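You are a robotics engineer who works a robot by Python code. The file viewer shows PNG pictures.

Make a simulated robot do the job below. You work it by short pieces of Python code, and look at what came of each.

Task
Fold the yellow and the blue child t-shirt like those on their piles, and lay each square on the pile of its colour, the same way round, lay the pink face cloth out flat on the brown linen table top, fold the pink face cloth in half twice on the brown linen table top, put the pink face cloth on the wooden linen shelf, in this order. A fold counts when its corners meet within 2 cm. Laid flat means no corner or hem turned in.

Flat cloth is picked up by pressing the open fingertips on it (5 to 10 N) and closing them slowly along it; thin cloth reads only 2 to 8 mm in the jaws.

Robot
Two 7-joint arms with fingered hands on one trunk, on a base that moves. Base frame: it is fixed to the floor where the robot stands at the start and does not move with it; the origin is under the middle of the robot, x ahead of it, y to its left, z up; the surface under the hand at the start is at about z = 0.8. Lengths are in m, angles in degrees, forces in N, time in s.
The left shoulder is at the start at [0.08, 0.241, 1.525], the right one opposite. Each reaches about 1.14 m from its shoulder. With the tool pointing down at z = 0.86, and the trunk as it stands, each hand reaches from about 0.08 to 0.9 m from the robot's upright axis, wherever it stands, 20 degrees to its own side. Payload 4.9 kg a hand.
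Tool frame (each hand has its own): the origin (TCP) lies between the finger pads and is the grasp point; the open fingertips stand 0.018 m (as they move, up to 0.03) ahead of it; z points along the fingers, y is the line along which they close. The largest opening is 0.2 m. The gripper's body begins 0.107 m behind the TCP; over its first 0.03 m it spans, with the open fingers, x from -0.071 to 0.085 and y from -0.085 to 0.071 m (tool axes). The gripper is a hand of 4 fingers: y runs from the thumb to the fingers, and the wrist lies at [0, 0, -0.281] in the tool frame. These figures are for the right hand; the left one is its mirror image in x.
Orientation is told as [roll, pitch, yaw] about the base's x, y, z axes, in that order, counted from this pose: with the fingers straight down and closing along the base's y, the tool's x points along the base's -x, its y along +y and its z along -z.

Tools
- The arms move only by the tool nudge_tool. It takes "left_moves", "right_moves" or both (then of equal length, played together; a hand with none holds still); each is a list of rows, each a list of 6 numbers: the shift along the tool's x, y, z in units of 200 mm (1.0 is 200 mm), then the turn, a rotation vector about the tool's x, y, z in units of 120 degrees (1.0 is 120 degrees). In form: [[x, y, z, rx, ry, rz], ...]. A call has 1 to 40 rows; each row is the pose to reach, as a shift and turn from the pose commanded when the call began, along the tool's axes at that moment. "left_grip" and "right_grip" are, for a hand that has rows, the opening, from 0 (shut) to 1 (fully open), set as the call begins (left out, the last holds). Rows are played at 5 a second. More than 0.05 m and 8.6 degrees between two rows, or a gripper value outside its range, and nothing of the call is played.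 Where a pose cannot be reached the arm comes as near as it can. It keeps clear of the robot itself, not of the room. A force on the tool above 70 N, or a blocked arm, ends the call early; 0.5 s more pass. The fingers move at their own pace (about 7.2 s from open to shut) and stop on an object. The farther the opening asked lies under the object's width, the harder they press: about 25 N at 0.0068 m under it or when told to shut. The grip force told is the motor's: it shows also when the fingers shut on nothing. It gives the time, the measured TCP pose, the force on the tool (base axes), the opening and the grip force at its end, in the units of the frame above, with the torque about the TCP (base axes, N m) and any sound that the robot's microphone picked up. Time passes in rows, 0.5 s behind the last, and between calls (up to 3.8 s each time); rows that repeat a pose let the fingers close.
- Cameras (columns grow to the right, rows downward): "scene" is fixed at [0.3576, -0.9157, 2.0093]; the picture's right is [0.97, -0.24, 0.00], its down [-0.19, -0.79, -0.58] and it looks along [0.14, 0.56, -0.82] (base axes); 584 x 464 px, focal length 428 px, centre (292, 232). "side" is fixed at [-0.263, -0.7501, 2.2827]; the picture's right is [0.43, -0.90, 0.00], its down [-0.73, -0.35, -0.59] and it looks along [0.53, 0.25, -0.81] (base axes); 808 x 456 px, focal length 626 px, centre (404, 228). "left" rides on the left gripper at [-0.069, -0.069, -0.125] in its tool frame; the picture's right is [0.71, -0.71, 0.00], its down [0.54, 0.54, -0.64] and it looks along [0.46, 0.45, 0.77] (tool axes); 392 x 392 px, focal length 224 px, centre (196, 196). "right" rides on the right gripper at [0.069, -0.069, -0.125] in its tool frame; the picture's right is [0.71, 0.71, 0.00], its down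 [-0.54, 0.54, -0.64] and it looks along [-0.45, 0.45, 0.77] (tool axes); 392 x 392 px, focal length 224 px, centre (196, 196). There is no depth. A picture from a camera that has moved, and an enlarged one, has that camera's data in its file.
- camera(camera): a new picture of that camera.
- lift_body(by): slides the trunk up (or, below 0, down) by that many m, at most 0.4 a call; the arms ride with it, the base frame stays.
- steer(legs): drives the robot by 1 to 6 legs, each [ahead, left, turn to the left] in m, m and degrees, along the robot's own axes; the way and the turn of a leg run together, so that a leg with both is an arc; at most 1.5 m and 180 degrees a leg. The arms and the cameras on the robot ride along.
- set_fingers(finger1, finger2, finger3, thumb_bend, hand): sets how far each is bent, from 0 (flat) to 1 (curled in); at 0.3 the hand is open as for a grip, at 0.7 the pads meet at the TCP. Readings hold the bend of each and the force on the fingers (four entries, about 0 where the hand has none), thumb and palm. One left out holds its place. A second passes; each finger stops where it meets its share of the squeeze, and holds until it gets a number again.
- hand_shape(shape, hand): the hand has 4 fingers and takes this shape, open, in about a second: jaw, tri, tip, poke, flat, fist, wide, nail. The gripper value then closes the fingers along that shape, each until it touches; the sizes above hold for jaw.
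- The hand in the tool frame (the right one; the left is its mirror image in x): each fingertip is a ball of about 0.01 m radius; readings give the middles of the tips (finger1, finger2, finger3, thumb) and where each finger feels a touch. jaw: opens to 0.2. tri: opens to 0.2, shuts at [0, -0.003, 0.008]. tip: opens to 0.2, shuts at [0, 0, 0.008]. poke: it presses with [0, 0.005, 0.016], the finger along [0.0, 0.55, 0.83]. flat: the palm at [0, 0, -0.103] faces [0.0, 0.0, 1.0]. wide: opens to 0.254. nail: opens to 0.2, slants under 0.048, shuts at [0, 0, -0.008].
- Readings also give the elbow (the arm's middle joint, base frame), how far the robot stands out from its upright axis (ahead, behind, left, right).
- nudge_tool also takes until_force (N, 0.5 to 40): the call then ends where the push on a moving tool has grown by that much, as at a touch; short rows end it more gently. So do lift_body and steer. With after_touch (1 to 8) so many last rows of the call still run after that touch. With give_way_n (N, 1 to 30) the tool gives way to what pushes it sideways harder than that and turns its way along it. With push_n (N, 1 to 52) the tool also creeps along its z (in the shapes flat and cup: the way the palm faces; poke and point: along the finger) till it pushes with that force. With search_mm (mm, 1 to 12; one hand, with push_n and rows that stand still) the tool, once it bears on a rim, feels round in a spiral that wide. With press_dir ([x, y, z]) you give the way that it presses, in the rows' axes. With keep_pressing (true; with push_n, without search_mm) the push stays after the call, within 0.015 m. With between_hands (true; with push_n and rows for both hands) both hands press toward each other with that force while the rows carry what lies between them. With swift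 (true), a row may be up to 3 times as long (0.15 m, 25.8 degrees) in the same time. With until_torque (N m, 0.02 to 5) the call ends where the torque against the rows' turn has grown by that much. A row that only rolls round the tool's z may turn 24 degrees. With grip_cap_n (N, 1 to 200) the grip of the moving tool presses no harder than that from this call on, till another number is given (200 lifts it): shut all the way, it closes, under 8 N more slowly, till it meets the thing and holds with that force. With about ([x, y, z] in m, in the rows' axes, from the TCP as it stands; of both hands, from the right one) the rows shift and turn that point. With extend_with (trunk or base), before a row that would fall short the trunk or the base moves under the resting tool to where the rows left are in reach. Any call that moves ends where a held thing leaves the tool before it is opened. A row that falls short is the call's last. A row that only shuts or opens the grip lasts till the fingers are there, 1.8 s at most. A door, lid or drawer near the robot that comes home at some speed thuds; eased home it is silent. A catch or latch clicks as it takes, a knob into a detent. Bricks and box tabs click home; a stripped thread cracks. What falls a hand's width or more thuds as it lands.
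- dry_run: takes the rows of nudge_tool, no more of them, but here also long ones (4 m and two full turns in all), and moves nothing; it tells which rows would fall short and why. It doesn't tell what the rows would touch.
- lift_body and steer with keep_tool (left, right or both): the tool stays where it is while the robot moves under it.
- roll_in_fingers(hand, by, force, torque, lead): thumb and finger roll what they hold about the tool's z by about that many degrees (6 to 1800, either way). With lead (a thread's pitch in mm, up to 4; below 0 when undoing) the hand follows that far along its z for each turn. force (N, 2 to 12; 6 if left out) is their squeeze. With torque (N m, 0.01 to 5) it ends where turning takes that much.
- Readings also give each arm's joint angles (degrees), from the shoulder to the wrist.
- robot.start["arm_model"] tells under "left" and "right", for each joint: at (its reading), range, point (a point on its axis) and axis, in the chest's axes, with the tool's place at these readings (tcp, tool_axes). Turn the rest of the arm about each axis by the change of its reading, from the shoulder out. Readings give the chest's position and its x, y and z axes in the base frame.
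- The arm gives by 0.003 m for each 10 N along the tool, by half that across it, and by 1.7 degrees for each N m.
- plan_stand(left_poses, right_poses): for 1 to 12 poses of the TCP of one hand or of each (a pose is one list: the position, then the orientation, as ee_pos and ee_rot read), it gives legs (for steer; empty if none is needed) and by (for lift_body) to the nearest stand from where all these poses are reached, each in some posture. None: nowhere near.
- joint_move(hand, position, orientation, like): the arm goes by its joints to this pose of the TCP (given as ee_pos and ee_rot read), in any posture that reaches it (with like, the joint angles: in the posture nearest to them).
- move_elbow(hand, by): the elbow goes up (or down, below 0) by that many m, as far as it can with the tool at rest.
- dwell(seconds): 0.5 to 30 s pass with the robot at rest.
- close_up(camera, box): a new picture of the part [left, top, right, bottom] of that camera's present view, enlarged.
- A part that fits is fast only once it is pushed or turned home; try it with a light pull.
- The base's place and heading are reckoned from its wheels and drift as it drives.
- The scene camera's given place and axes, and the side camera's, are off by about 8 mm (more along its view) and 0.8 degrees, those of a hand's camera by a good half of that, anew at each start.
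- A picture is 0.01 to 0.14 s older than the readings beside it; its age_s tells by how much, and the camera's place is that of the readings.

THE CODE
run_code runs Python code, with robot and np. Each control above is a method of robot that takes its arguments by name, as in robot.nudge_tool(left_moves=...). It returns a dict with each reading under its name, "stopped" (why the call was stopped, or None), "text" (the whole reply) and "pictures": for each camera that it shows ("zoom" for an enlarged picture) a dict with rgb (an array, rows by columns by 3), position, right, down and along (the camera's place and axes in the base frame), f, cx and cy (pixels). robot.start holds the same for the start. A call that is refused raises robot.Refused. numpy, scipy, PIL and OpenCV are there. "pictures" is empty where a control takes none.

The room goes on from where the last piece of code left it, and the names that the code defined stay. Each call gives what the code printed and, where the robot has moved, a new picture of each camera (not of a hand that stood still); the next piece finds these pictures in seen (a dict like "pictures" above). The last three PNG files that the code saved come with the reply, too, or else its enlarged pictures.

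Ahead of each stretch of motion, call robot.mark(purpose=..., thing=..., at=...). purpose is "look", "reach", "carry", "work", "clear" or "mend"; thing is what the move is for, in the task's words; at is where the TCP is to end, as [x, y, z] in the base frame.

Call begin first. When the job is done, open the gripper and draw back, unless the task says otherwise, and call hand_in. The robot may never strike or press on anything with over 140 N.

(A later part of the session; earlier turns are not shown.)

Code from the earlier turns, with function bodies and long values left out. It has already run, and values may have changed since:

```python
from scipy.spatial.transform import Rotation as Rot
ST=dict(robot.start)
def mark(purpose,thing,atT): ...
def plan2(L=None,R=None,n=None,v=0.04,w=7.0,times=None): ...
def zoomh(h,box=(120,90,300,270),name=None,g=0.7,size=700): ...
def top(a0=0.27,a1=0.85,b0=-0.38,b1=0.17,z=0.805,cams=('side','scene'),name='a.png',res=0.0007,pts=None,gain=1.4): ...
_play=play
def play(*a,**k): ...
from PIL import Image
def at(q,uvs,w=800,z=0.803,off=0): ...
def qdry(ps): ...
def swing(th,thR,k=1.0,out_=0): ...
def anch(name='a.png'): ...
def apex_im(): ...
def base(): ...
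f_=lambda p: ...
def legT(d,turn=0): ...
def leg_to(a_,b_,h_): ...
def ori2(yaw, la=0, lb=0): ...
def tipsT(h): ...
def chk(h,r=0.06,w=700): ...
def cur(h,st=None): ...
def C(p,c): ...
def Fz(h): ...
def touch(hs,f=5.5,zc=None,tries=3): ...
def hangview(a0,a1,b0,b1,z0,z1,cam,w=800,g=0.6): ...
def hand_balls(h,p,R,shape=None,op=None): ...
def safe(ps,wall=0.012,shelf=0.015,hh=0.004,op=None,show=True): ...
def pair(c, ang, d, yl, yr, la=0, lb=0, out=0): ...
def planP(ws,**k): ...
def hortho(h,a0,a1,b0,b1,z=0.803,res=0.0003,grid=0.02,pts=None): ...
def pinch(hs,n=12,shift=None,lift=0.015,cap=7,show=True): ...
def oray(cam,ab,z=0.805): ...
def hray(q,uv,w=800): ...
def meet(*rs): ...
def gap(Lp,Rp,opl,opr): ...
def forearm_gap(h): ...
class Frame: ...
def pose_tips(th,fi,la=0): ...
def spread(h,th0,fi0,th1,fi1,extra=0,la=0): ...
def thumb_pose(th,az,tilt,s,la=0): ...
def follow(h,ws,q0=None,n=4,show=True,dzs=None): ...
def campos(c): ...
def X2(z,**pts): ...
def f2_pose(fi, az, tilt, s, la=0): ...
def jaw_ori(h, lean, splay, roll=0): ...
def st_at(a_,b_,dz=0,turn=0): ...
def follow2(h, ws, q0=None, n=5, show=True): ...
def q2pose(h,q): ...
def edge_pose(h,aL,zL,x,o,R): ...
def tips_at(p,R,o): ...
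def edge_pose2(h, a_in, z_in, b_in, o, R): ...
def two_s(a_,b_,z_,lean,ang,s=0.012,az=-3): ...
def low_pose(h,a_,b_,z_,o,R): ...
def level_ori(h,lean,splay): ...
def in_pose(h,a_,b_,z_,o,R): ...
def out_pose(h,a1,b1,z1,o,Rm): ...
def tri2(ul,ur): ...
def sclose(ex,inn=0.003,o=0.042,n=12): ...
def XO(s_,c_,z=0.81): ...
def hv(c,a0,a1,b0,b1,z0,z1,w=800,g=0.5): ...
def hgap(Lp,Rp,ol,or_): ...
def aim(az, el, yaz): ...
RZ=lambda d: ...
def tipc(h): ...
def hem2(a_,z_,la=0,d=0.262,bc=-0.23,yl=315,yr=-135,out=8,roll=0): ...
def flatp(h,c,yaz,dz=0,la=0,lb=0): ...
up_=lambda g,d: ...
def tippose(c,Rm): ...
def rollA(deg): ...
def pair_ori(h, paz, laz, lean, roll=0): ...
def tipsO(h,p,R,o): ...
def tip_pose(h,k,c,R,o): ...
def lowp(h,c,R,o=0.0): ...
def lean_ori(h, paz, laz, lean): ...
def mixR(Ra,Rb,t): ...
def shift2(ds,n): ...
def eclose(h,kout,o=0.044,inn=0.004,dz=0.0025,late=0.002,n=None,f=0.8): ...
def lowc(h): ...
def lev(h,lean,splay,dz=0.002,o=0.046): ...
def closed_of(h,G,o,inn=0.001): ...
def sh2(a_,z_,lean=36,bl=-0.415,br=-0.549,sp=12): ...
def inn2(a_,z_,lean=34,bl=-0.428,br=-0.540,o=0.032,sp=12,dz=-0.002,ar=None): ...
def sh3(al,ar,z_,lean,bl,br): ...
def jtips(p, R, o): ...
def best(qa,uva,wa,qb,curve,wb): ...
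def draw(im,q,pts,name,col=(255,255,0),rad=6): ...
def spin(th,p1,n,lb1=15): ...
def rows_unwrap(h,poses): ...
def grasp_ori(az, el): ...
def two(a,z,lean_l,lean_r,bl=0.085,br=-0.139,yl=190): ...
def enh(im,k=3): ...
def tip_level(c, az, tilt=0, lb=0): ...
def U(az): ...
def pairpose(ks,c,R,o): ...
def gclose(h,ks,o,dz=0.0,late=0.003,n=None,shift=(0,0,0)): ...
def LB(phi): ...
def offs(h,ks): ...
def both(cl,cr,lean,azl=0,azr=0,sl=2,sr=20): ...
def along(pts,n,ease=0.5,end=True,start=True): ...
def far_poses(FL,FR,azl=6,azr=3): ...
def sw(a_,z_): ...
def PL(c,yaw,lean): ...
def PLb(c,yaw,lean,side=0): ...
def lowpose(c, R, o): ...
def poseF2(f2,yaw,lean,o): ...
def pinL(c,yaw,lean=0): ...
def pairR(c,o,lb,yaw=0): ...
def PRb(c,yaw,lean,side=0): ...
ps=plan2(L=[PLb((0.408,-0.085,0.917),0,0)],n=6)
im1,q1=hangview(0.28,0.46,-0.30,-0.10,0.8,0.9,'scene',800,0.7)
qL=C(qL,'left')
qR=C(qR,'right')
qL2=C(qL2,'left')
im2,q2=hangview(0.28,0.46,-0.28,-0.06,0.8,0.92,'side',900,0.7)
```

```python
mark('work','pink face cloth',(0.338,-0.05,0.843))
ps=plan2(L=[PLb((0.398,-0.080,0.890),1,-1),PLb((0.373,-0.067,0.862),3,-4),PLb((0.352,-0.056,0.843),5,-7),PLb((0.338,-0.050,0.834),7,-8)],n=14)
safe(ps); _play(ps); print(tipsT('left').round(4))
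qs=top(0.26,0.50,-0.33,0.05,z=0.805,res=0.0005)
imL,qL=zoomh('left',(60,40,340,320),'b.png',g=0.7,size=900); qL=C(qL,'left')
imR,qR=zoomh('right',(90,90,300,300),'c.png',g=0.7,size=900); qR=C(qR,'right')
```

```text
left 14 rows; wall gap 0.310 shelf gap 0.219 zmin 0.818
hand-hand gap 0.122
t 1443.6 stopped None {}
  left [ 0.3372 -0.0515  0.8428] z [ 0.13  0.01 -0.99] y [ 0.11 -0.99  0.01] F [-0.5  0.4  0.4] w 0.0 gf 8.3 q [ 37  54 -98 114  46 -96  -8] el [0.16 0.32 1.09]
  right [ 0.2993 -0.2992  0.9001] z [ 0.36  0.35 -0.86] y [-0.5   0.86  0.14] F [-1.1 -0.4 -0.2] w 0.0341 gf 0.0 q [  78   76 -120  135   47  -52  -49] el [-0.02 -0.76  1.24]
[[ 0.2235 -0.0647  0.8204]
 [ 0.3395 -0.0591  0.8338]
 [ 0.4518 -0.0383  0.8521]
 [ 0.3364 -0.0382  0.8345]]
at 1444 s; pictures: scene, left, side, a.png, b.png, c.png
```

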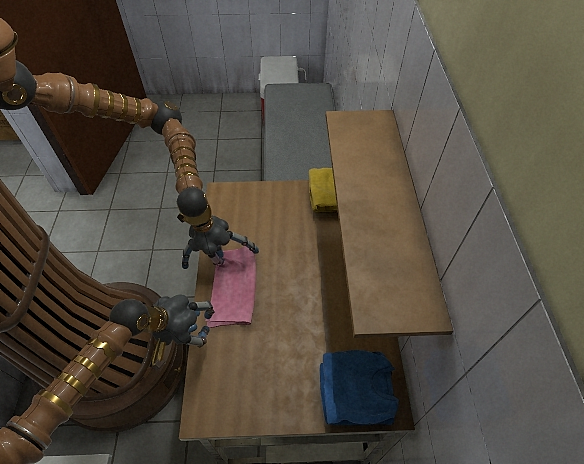

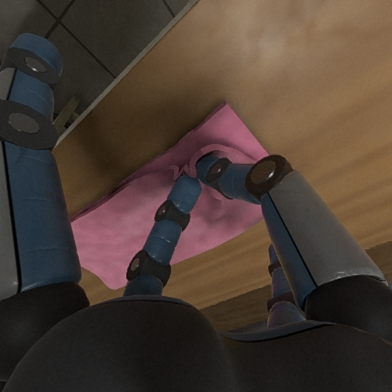

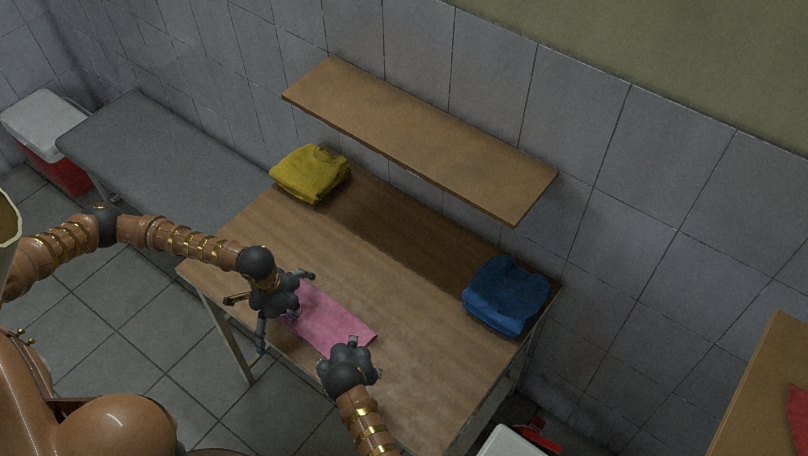

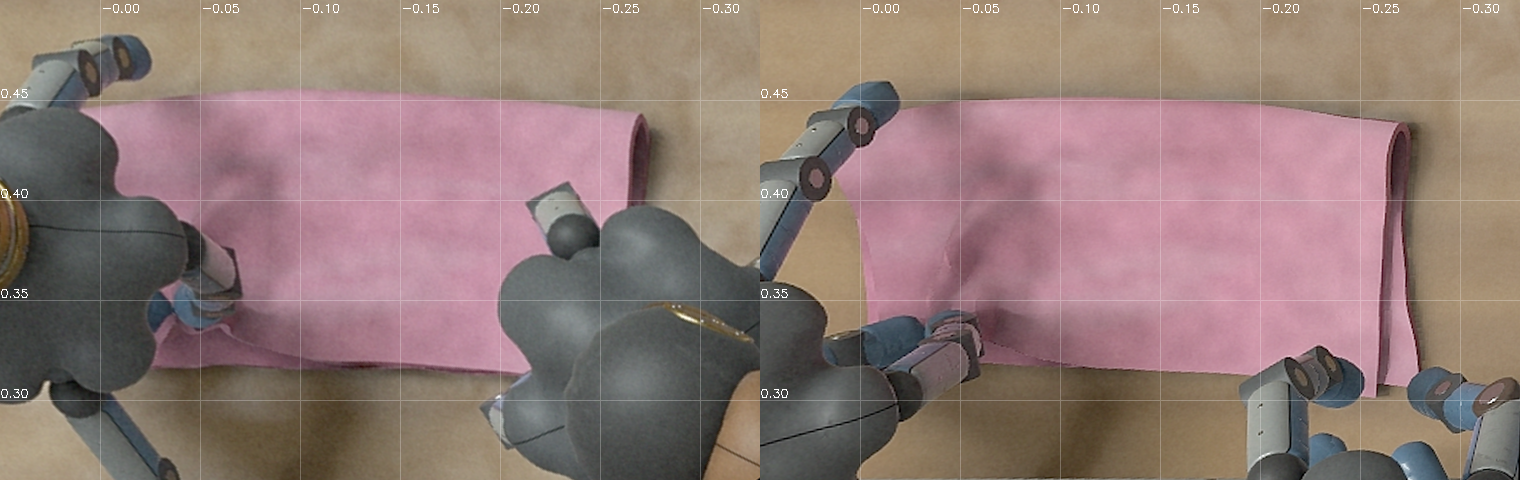

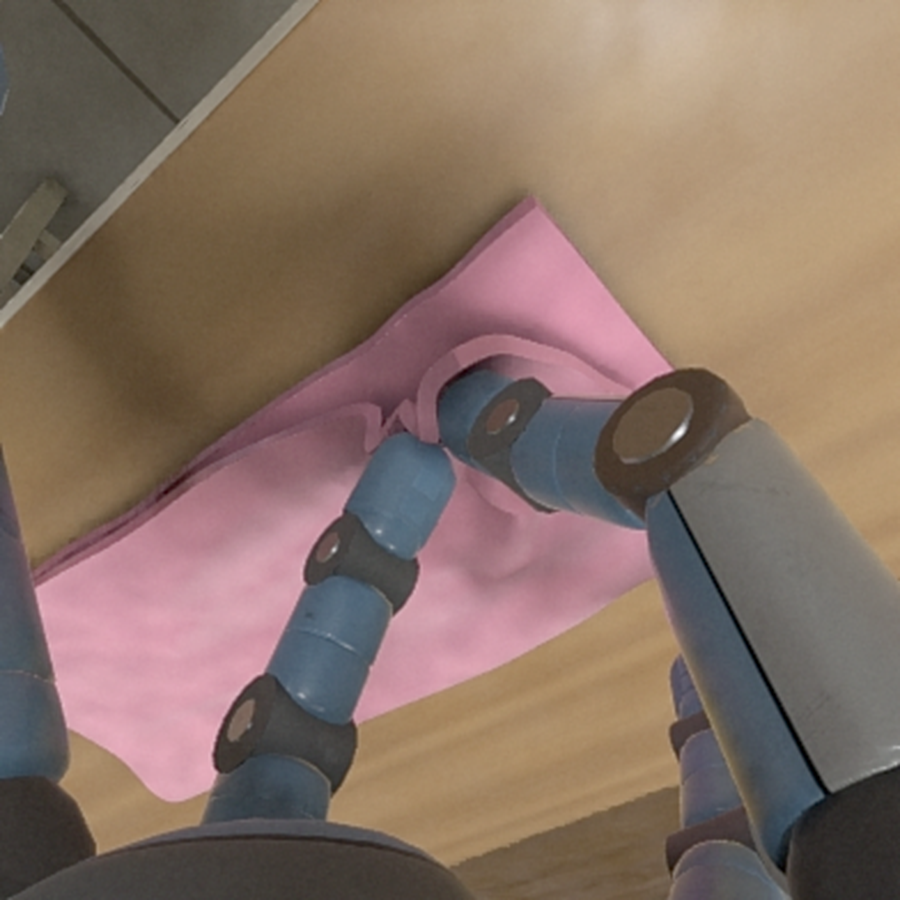

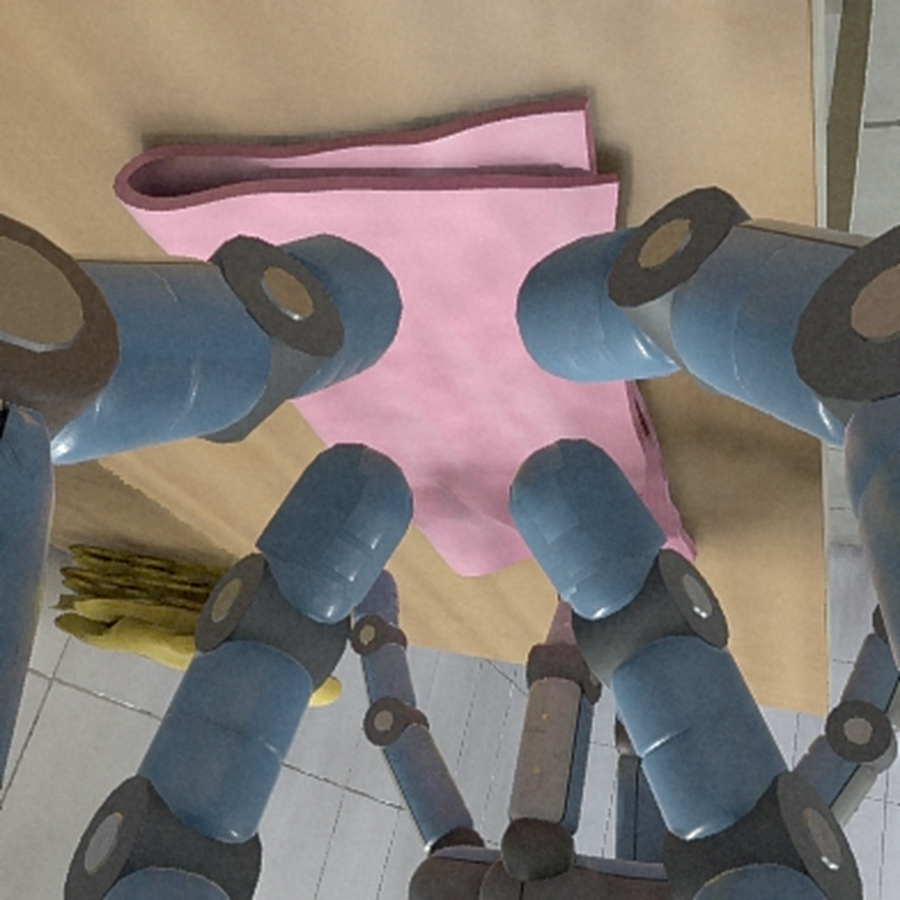

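```python
oR2=0.034
Rs=lean_ori('right',90,-90,20)
tR=lowpose((0.336,-0.226,0.8165),Rs,oR2); tL=PLb((0.326,-0.052,0.8172),7,-8)
mark('work','pink face cloth',tR[0])
F0l,F0r=Fz('left'),Fz('right')
ps=plan2(L=[PLb((0.329,-0.051,0.826),7,-8),tL],R=[lowpose((0.33,-0.245,0.85),mixR(cur('right')[1],Rs,0.8),oR2),lowpose((0.336,-0.226,0.826),Rs,oR2),tR],n=11)
safe(ps); _play(ps); print(Fz('left')-F0l,Fz('right')-F0r); print(tipsT('left').round(4)); print(tipsT('right').round(4))
qs=top(0.26,0.50,-0.33,0.05,z=0.805,res=0.0005)
imL,qL=zoomh('left',(60,40,340,320),'b.png',g=0.7,size=900); qL=C(qL,'left')
imR,qR=zoomh('right',(60,60,300,300),'c.png',g=0.7,size=900); qR=C(qR,'right')
```

```text
left 11 rows; wall gap 0.384 shelf gap 0.332 zmin 0.802
right 11 rows; wall gap 0.469 shelf gap 0.303 zmin 0.806
hand-hand gap 0.040
t 1446.3 stopped None {}
  left [ 0.3258 -0.0532  0.827 ] z [ 0.14  0.02 -0.99] y [ 0.12 -0.99 -0.  ] F [-0.2  0.6  1.6] w 0.0 gf 8.2 q [  38   53 -100  114   44  -96   -6] el [0.16 0.32 1.08]
  right [ 0.3367 -0.2104  0.8312] z [ 0.01  0.34 -0.94] y [-0.7   0.67  0.24] F [-2.6 -1.9  3.6] w 0.0341 gf 0.0 q [  52   78 -117  113   76  -52  -71] el [ 0.15 -0.66  1.25]
1.2000000000000002 3.8000000000000003
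[[ 0.2124 -0.0671  0.8034]
 [ 0.3282 -0.0607  0.818 ]
 [ 0.4402 -0.0391  0.8375]
 [ 0.325  -0.0398  0.8188]]
[[ 0.3185 -0.2246  0.8173]
 [ 0.3187 -0.1908  0.8299]
 [ 0.3559 -0.1896  0.8302]
 [ 0.3556 -0.2254  0.8178]]
at 1446 s; pictures: scene, right, left, side, a.png, b.png, c.png
```

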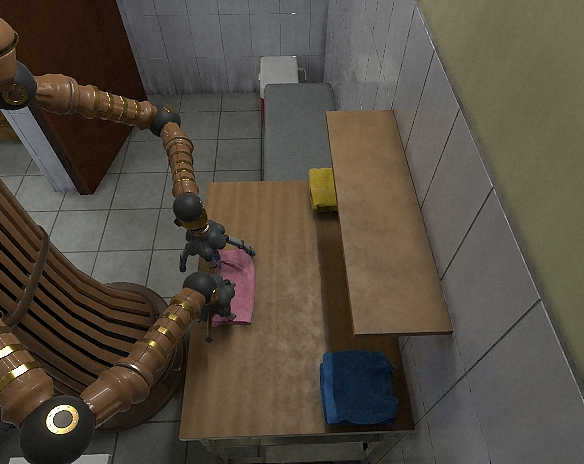

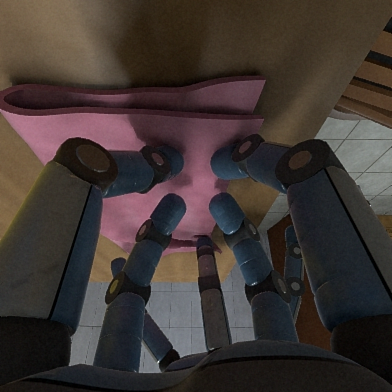

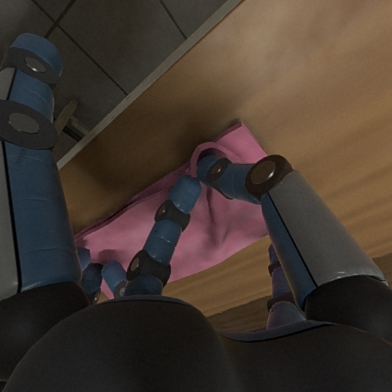

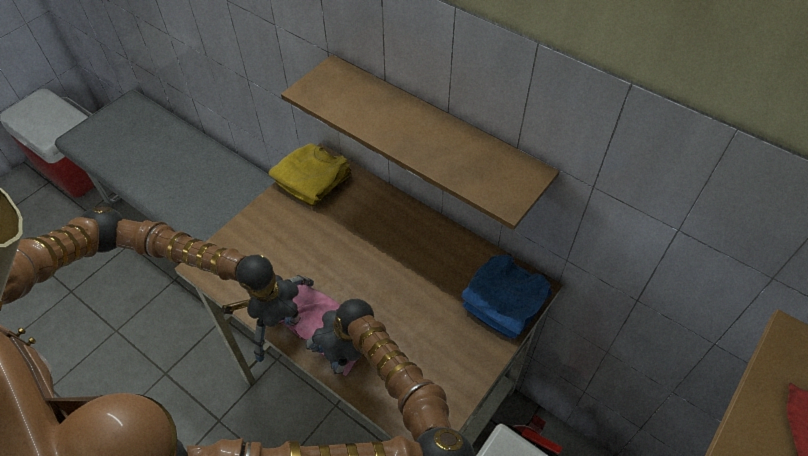

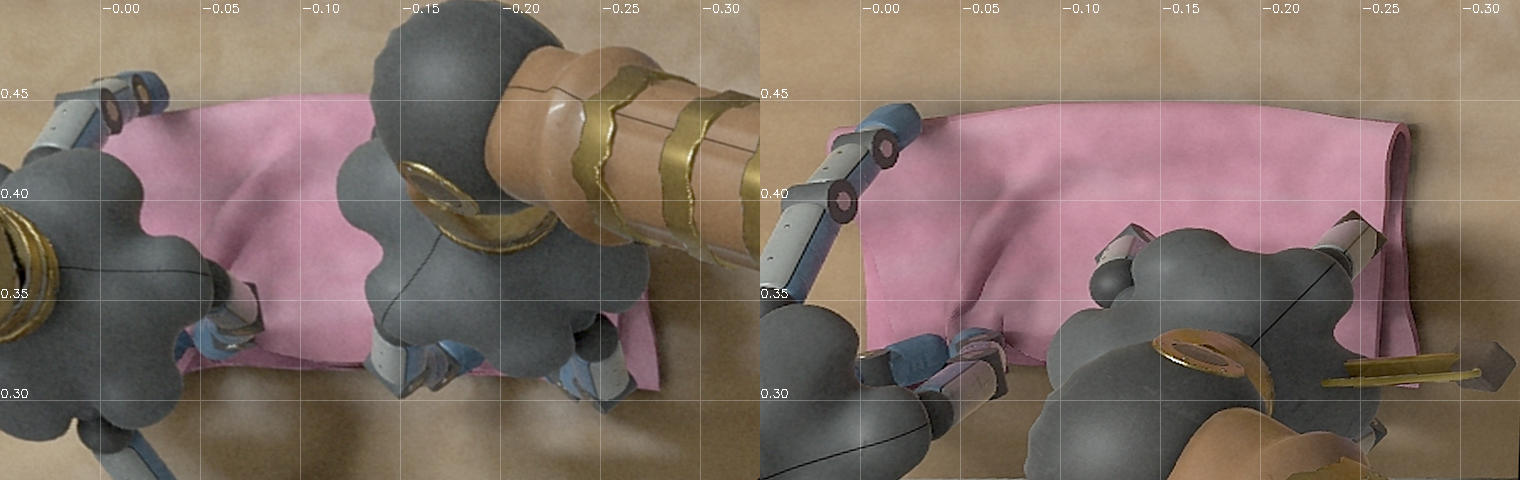

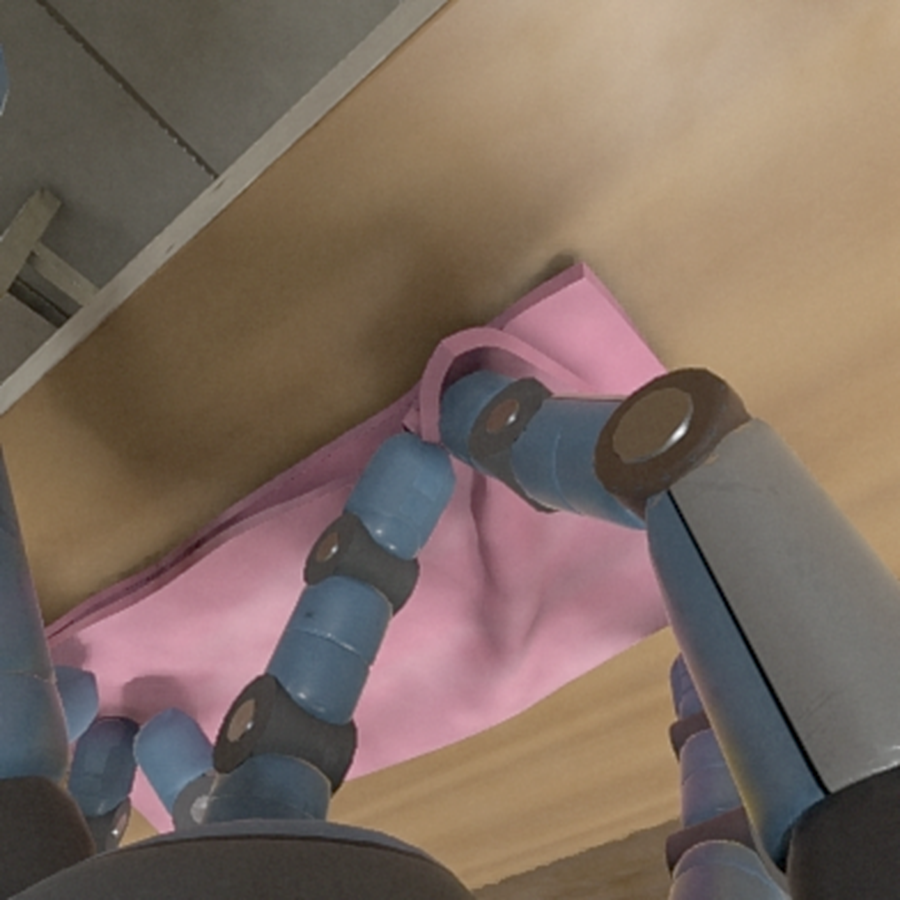

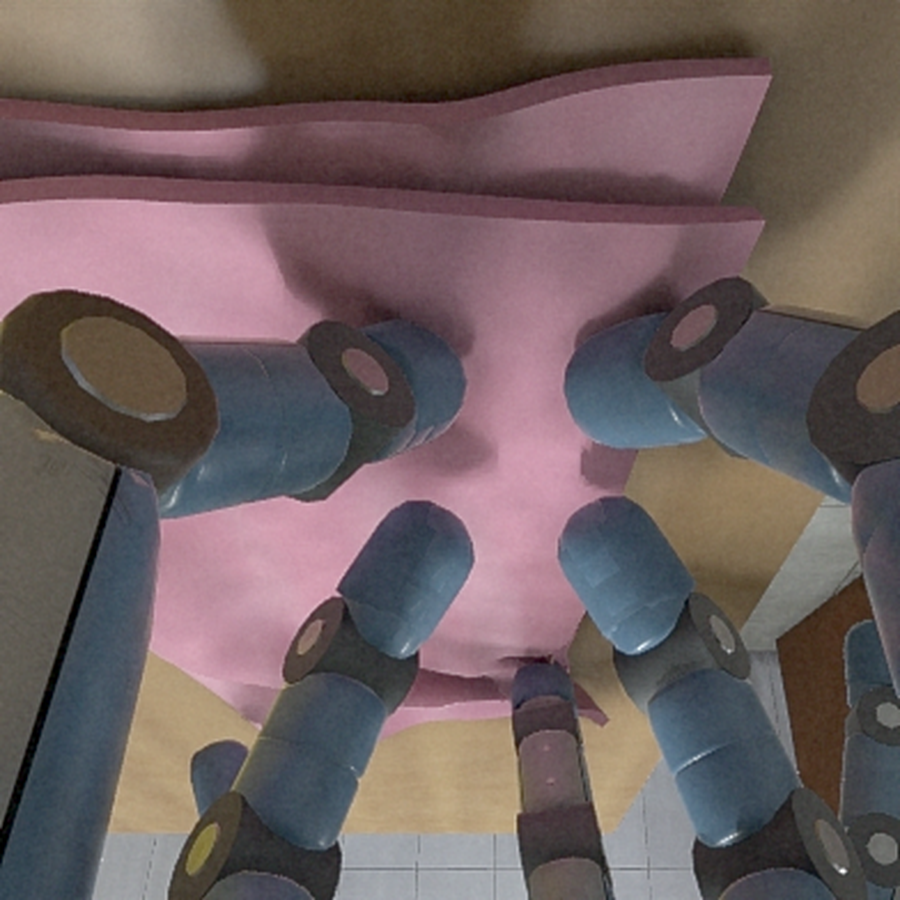

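```python
pl,Rl=cur('left'); pr,Rr=cur('right')
ps={'left':[(pl+np.array([0.001,0,-0.0025]),Rl) for i in range(6)],'right':[(pr+np.array([0,-0.013*s,-0.0006]),Rr) for s in(0,0.1,0.35,0.6,0.85,1)]}
_play(ps,check=False); print(Fz('left')-F0l,Fz('right')-F0r); print(tipsT('right').round(4))
qs=top(0.26,0.50,-0.33,0.05,z=0.805,res=0.0005)
imL,qL=zoomh('left',(60,40,340,320),'b.png',g=0.7,size=900); qL=C(qL,'left')
imR,qR=zoomh('right',(60,60,300,300),'c.png',g=0.7,size=900); qR=C(qR,'right')
```

```text
t 1447.8 stopped None {}
  left [ 0.3262 -0.0531  0.8255] z [ 0.14  0.02 -0.99] y [ 0.12 -0.99 -0.  ] F [-1.8 -0.7  4.9] w 0.0 gf 7.3 q [  38   53 -100  114   44  -96   -7] el [0.16 0.32 1.08]
  right [ 0.336  -0.2227  0.8306] z [ 0.01  0.34 -0.94] y [-0.7   0.67  0.24] F [-1.   2.9  2.4] w 0.0353 gf 0.0 q [  53   79 -118  113   76  -52  -73] el [ 0.14 -0.67  1.25]
4.5 2.6
[[ 0.3177 -0.2369  0.8167]
 [ 0.3179 -0.2031  0.8293]
 [ 0.3551 -0.2019  0.8296]
 [ 0.3546 -0.2374  0.8184]]
at 1448 s; pictures: scene, right, side, a.png, b.png, c.png
```

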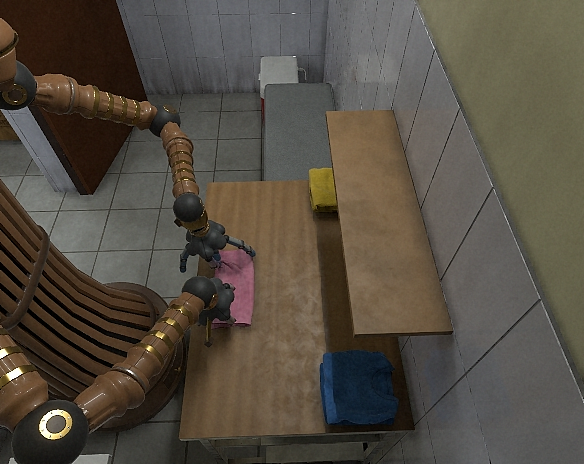

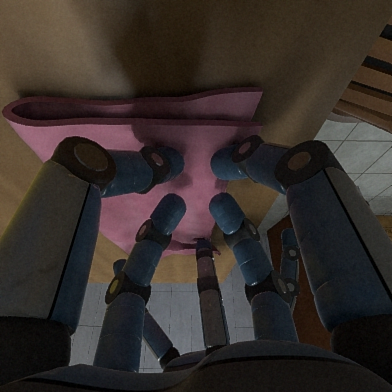

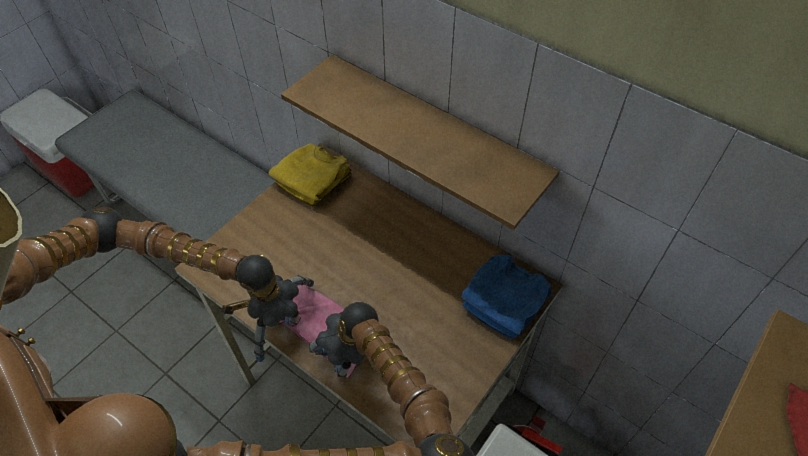

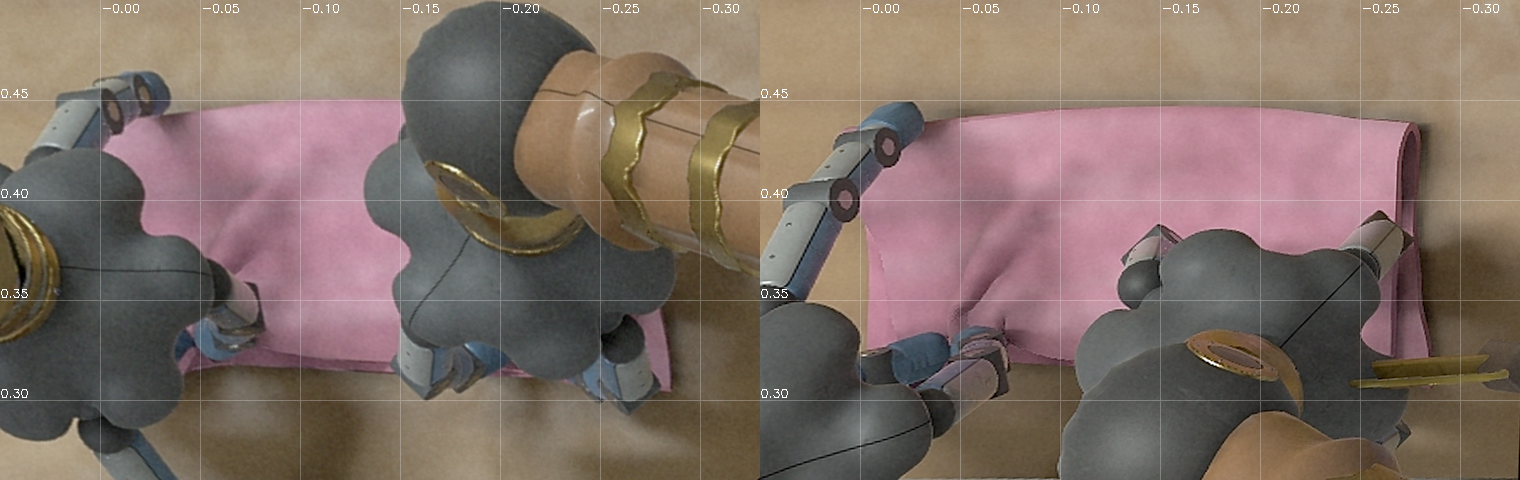

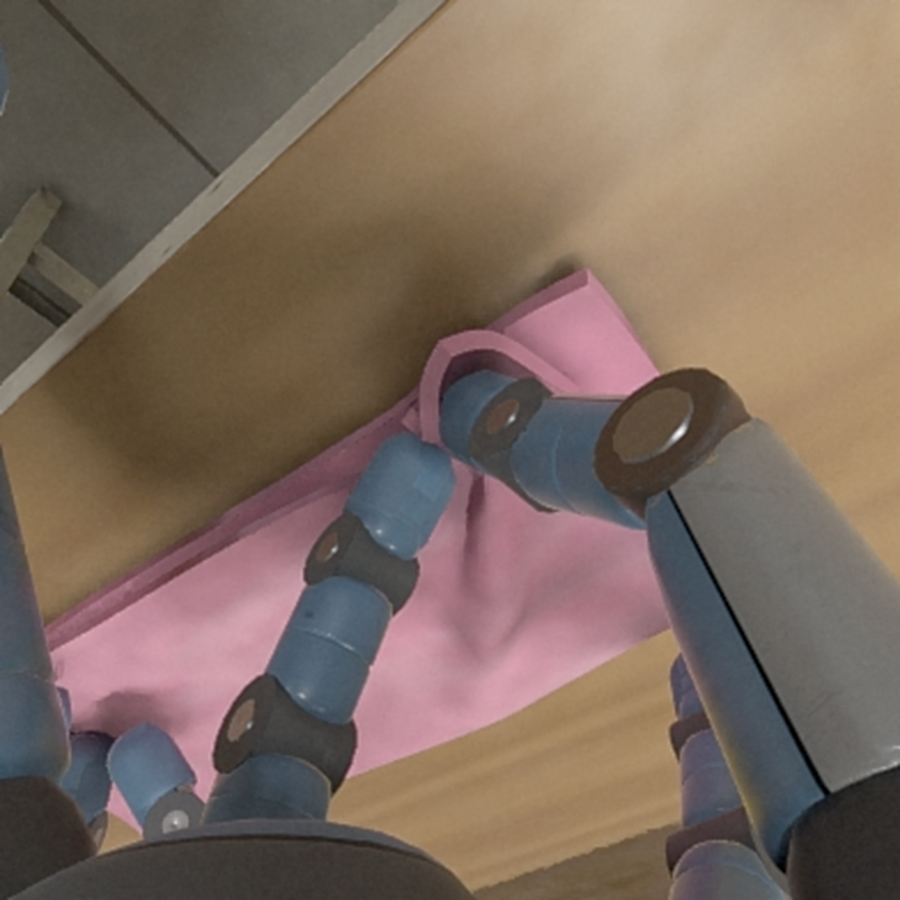

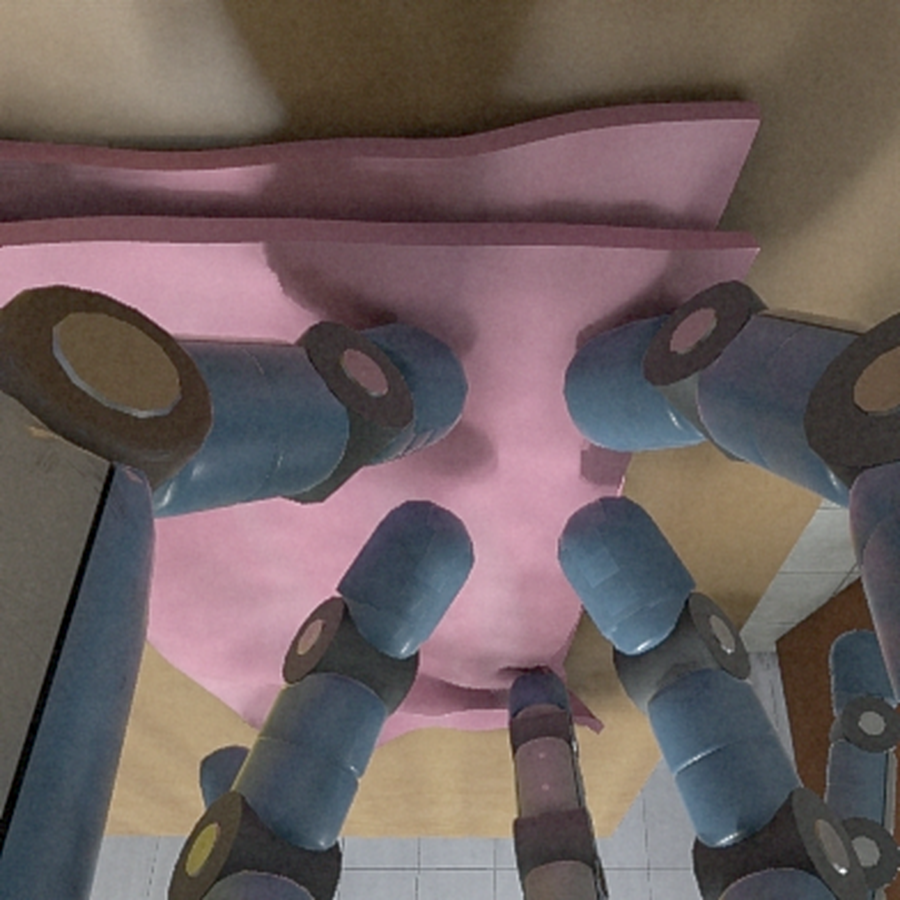

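```python
print(at(qR,[(757,120)],900,0.803).tolist(),at(qR,[(758,248)],900,0.807).tolist())
pl,Rl=cur('left'); pr,Rr=cur('right'); th=np.array(ST['left_fingertips'][3]); thT=pl+Rl@th+[0,0,-0.0012]
def aboutTh(side):
    R=Rot.from_rotvec([-np.radians(side),0,0]).as_matrix()@Rl; return (thT-R@th,R)
ps={'left':[aboutTh(s) for s in(6,12,17,20,20,20,20,20,20)],'right':[(pr+np.array([0,-0.012*s,-0.0008]),Rr) for s in(0,0,0,0,0.1,0.35,0.6,0.85,1)]}
print(np.round([ps['left'][-1][0]+ps['left'][-1][1]@np.array(t) for t in ST['left_fingertips']],4))
safe(ps); _play(ps); print(Fz('left')-F0l,Fz('right')-F0r); print(tipsT('right').round(4))
qs=top(0.26,0.50,-0.33,0.05,z=0.805,res=0.0005)
imL,qL=zoomh('left',(60,40,340,320),'b.png',g=0.7,size=900); qL=C(qL,'left')
imR,qR=zoomh('right',(60,60,300,300),'c.png',g=0.7,size=900); qR=C(qR,'right')
```

```text
[[0.3018, -0.2809, 0.803]] [[0.2973, -0.2611, 0.807]]
[[ 0.2128 -0.0706  0.8111]
 [ 0.3286 -0.0596  0.8225]
 [ 0.4406 -0.0327  0.8333]
 [ 0.3254 -0.0398  0.8161]]
left 9 rows; wall gap 0.394 shelf gap 0.351 zmin 0.803
right 9 rows; wall gap 0.470 shelf gap 0.307 zmin 0.806
hand-hand gap 0.059
t 1449.9 stopped None {}
  left [ 0.3262 -0.0494  0.8277] z [ 0.14 -0.32 -0.94] y [ 0.12 -0.93  0.34] F [-0.3 -1.7 -0.1] w 0.0 gf 8.4 q [  55   49 -104  118   48  -78  -17] el [0.07 0.38 1.06]
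  right [ 0.3361 -0.2341  0.8302] z [ 0.01  0.34 -0.94] y [-0.71  0.67  0.24] F [-0.8  4.2  4. ] w 0.0343 gf 0.1 q [  55   79 -118  113   77  -52  -74] el [ 0.13 -0.68  1.25]
-0.5 4.2
[[ 0.3179 -0.2483  0.8162]
 [ 0.3181 -0.2145  0.8289]
 [ 0.3552 -0.2133  0.8293]
 [ 0.3551 -0.2492  0.8166]]
at 1450 s; pictures: scene, right, left, side, a.png, b.png, c.png
```

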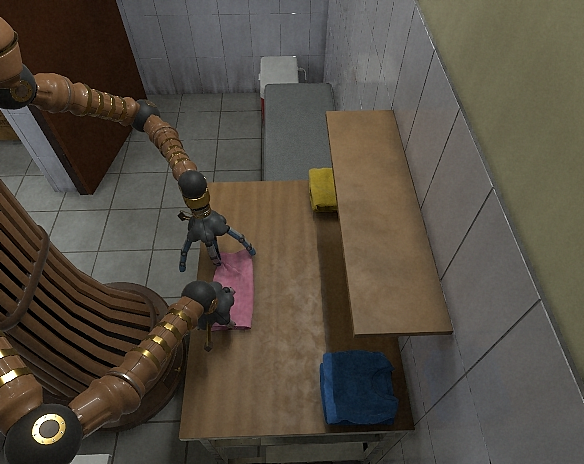

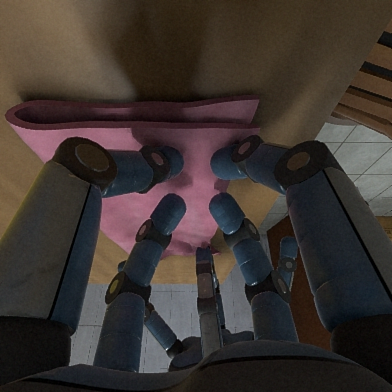

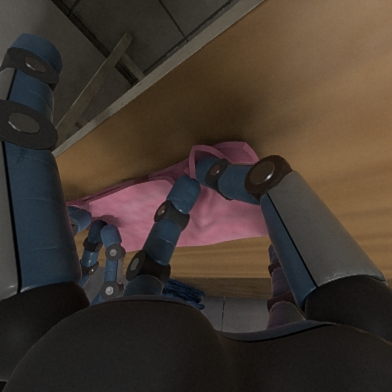

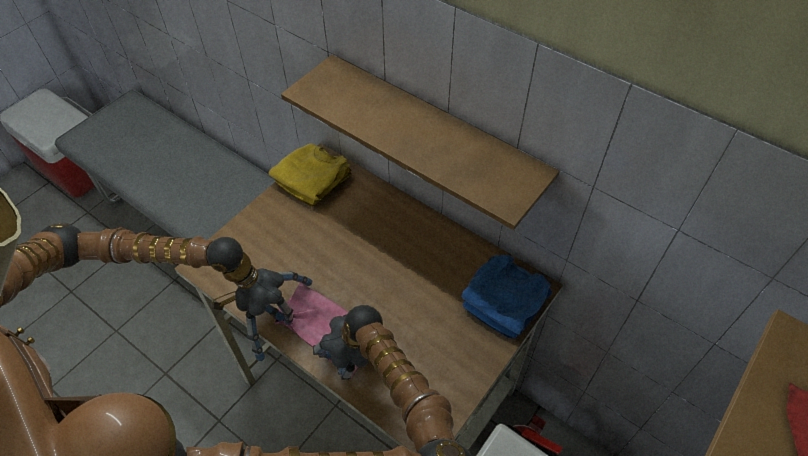

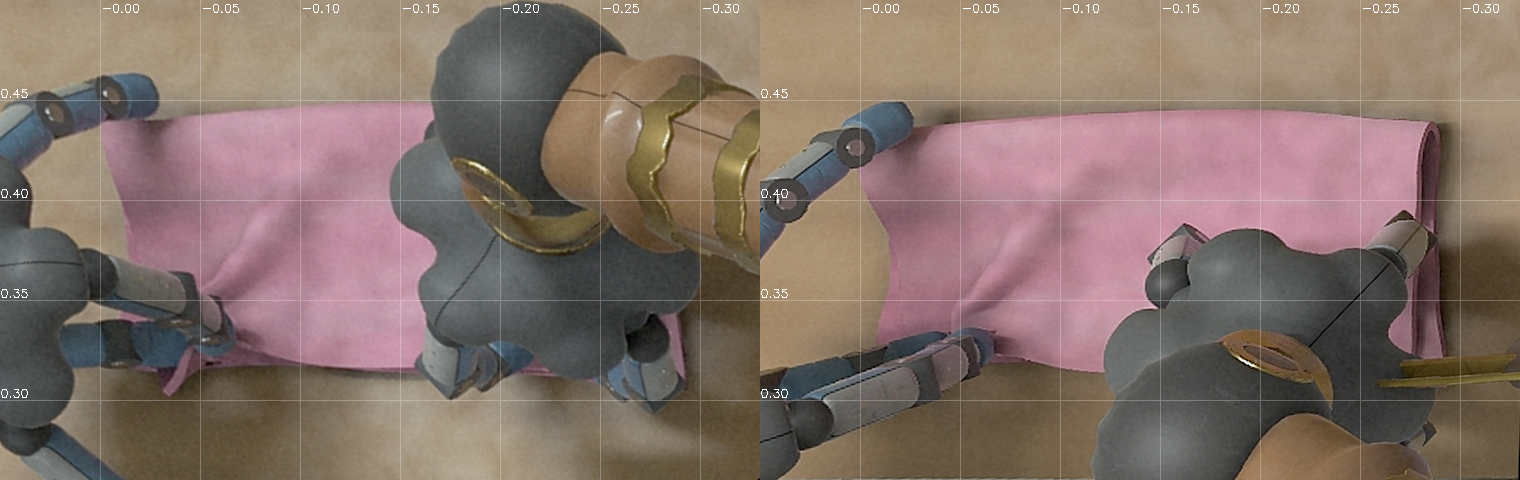

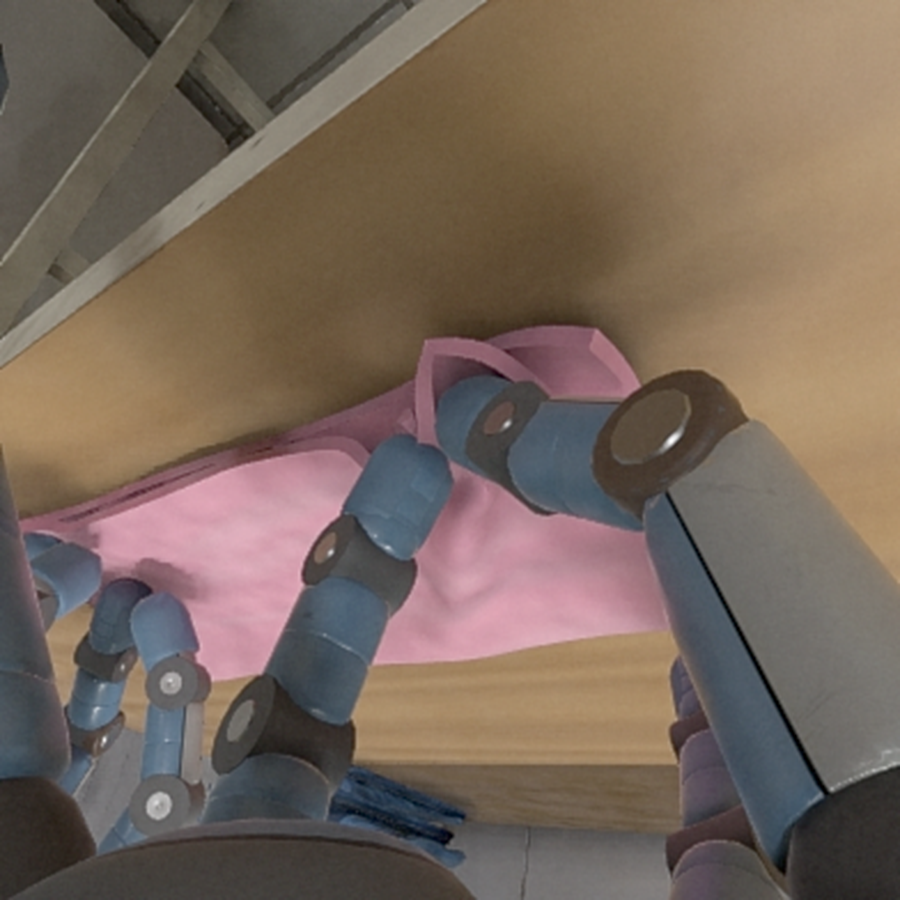

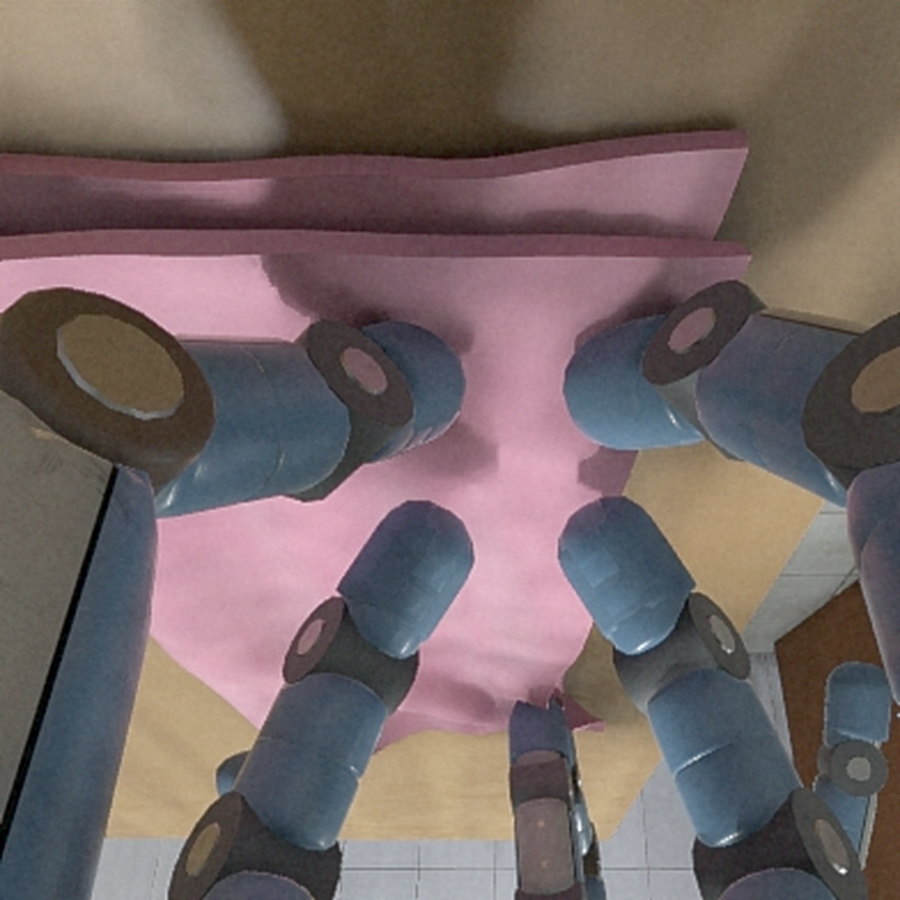

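```python
print(at(qR,[(746,149)],900,0.803).tolist(),at(qR,[(749,256)],900,0.807).tolist()); print(tipsT('left').round(4))
pl,Rl=cur('left'); pr,Rr=cur('right')
ps={'left':[(pl+np.array([0,0,-0.0042]),Rl) for i in range(7)],'right':[(pr+np.array([0,-0.012*s,-0.0012]),Rr) for s in(0,0,0.1,0.35,0.6,0.85,1)]}
_play(ps,check=False); print(Fz('left')-F0l,Fz('right')-F0r); print(tipsT('left').round(4)); print(tipsT('right').round(4))
qs=top(0.26,0.50,-0.33,0.05,z=0.805,res=0.0005)
imL,qL=zoomh('left',(60,40,340,320),'b.png',g=0.7,size=900); qL=C(qL,'left')
imR,qR=zoomh('right',(60,60,300,300),'c.png',g=0.7,size=900); qR=C(qR,'right')
```

```text
[[0.3027, -0.288, 0.803]] [[0.2988, -0.2714, 0.807]]
[[ 0.2129 -0.0706  0.8101]
 [ 0.3291 -0.0604  0.821 ]
 [ 0.4406 -0.0325  0.833 ]
 [ 0.326  -0.0407  0.8165]]
t 1451.8 stopped None {}
  left [ 0.3261 -0.0489  0.8254] z [ 0.14 -0.32 -0.94] y [ 0.12 -0.93  0.34] F [ 0.  -1.5  7. ] w 0.0 gf 7.9 q [  55   48 -104  118   48  -78  -17] el [0.07 0.38 1.06]
  right [ 0.3362 -0.2451  0.8304] z [ 0.01  0.34 -0.94] y [-0.71  0.67  0.24] F [-2.2  4.2  5.6] w 0.0334 gf 0.0 q [  56   79 -118  113   78  -52  -76] el [ 0.13 -0.68  1.26]
6.6 5.8
[[ 0.2128 -0.0701  0.8078]
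 [ 0.3287 -0.0615  0.8188]
 [ 0.4405 -0.032   0.8307]
 [ 0.3257 -0.0416  0.8141]]
[[ 0.3169 -0.2588  0.8167]
 [ 0.3182 -0.2255  0.8291]
 [ 0.3553 -0.2243  0.8295]
 [ 0.3546 -0.2596  0.8175]]
at 1452 s; pictures: scene, right, side, a.png, b.png, c.png
```

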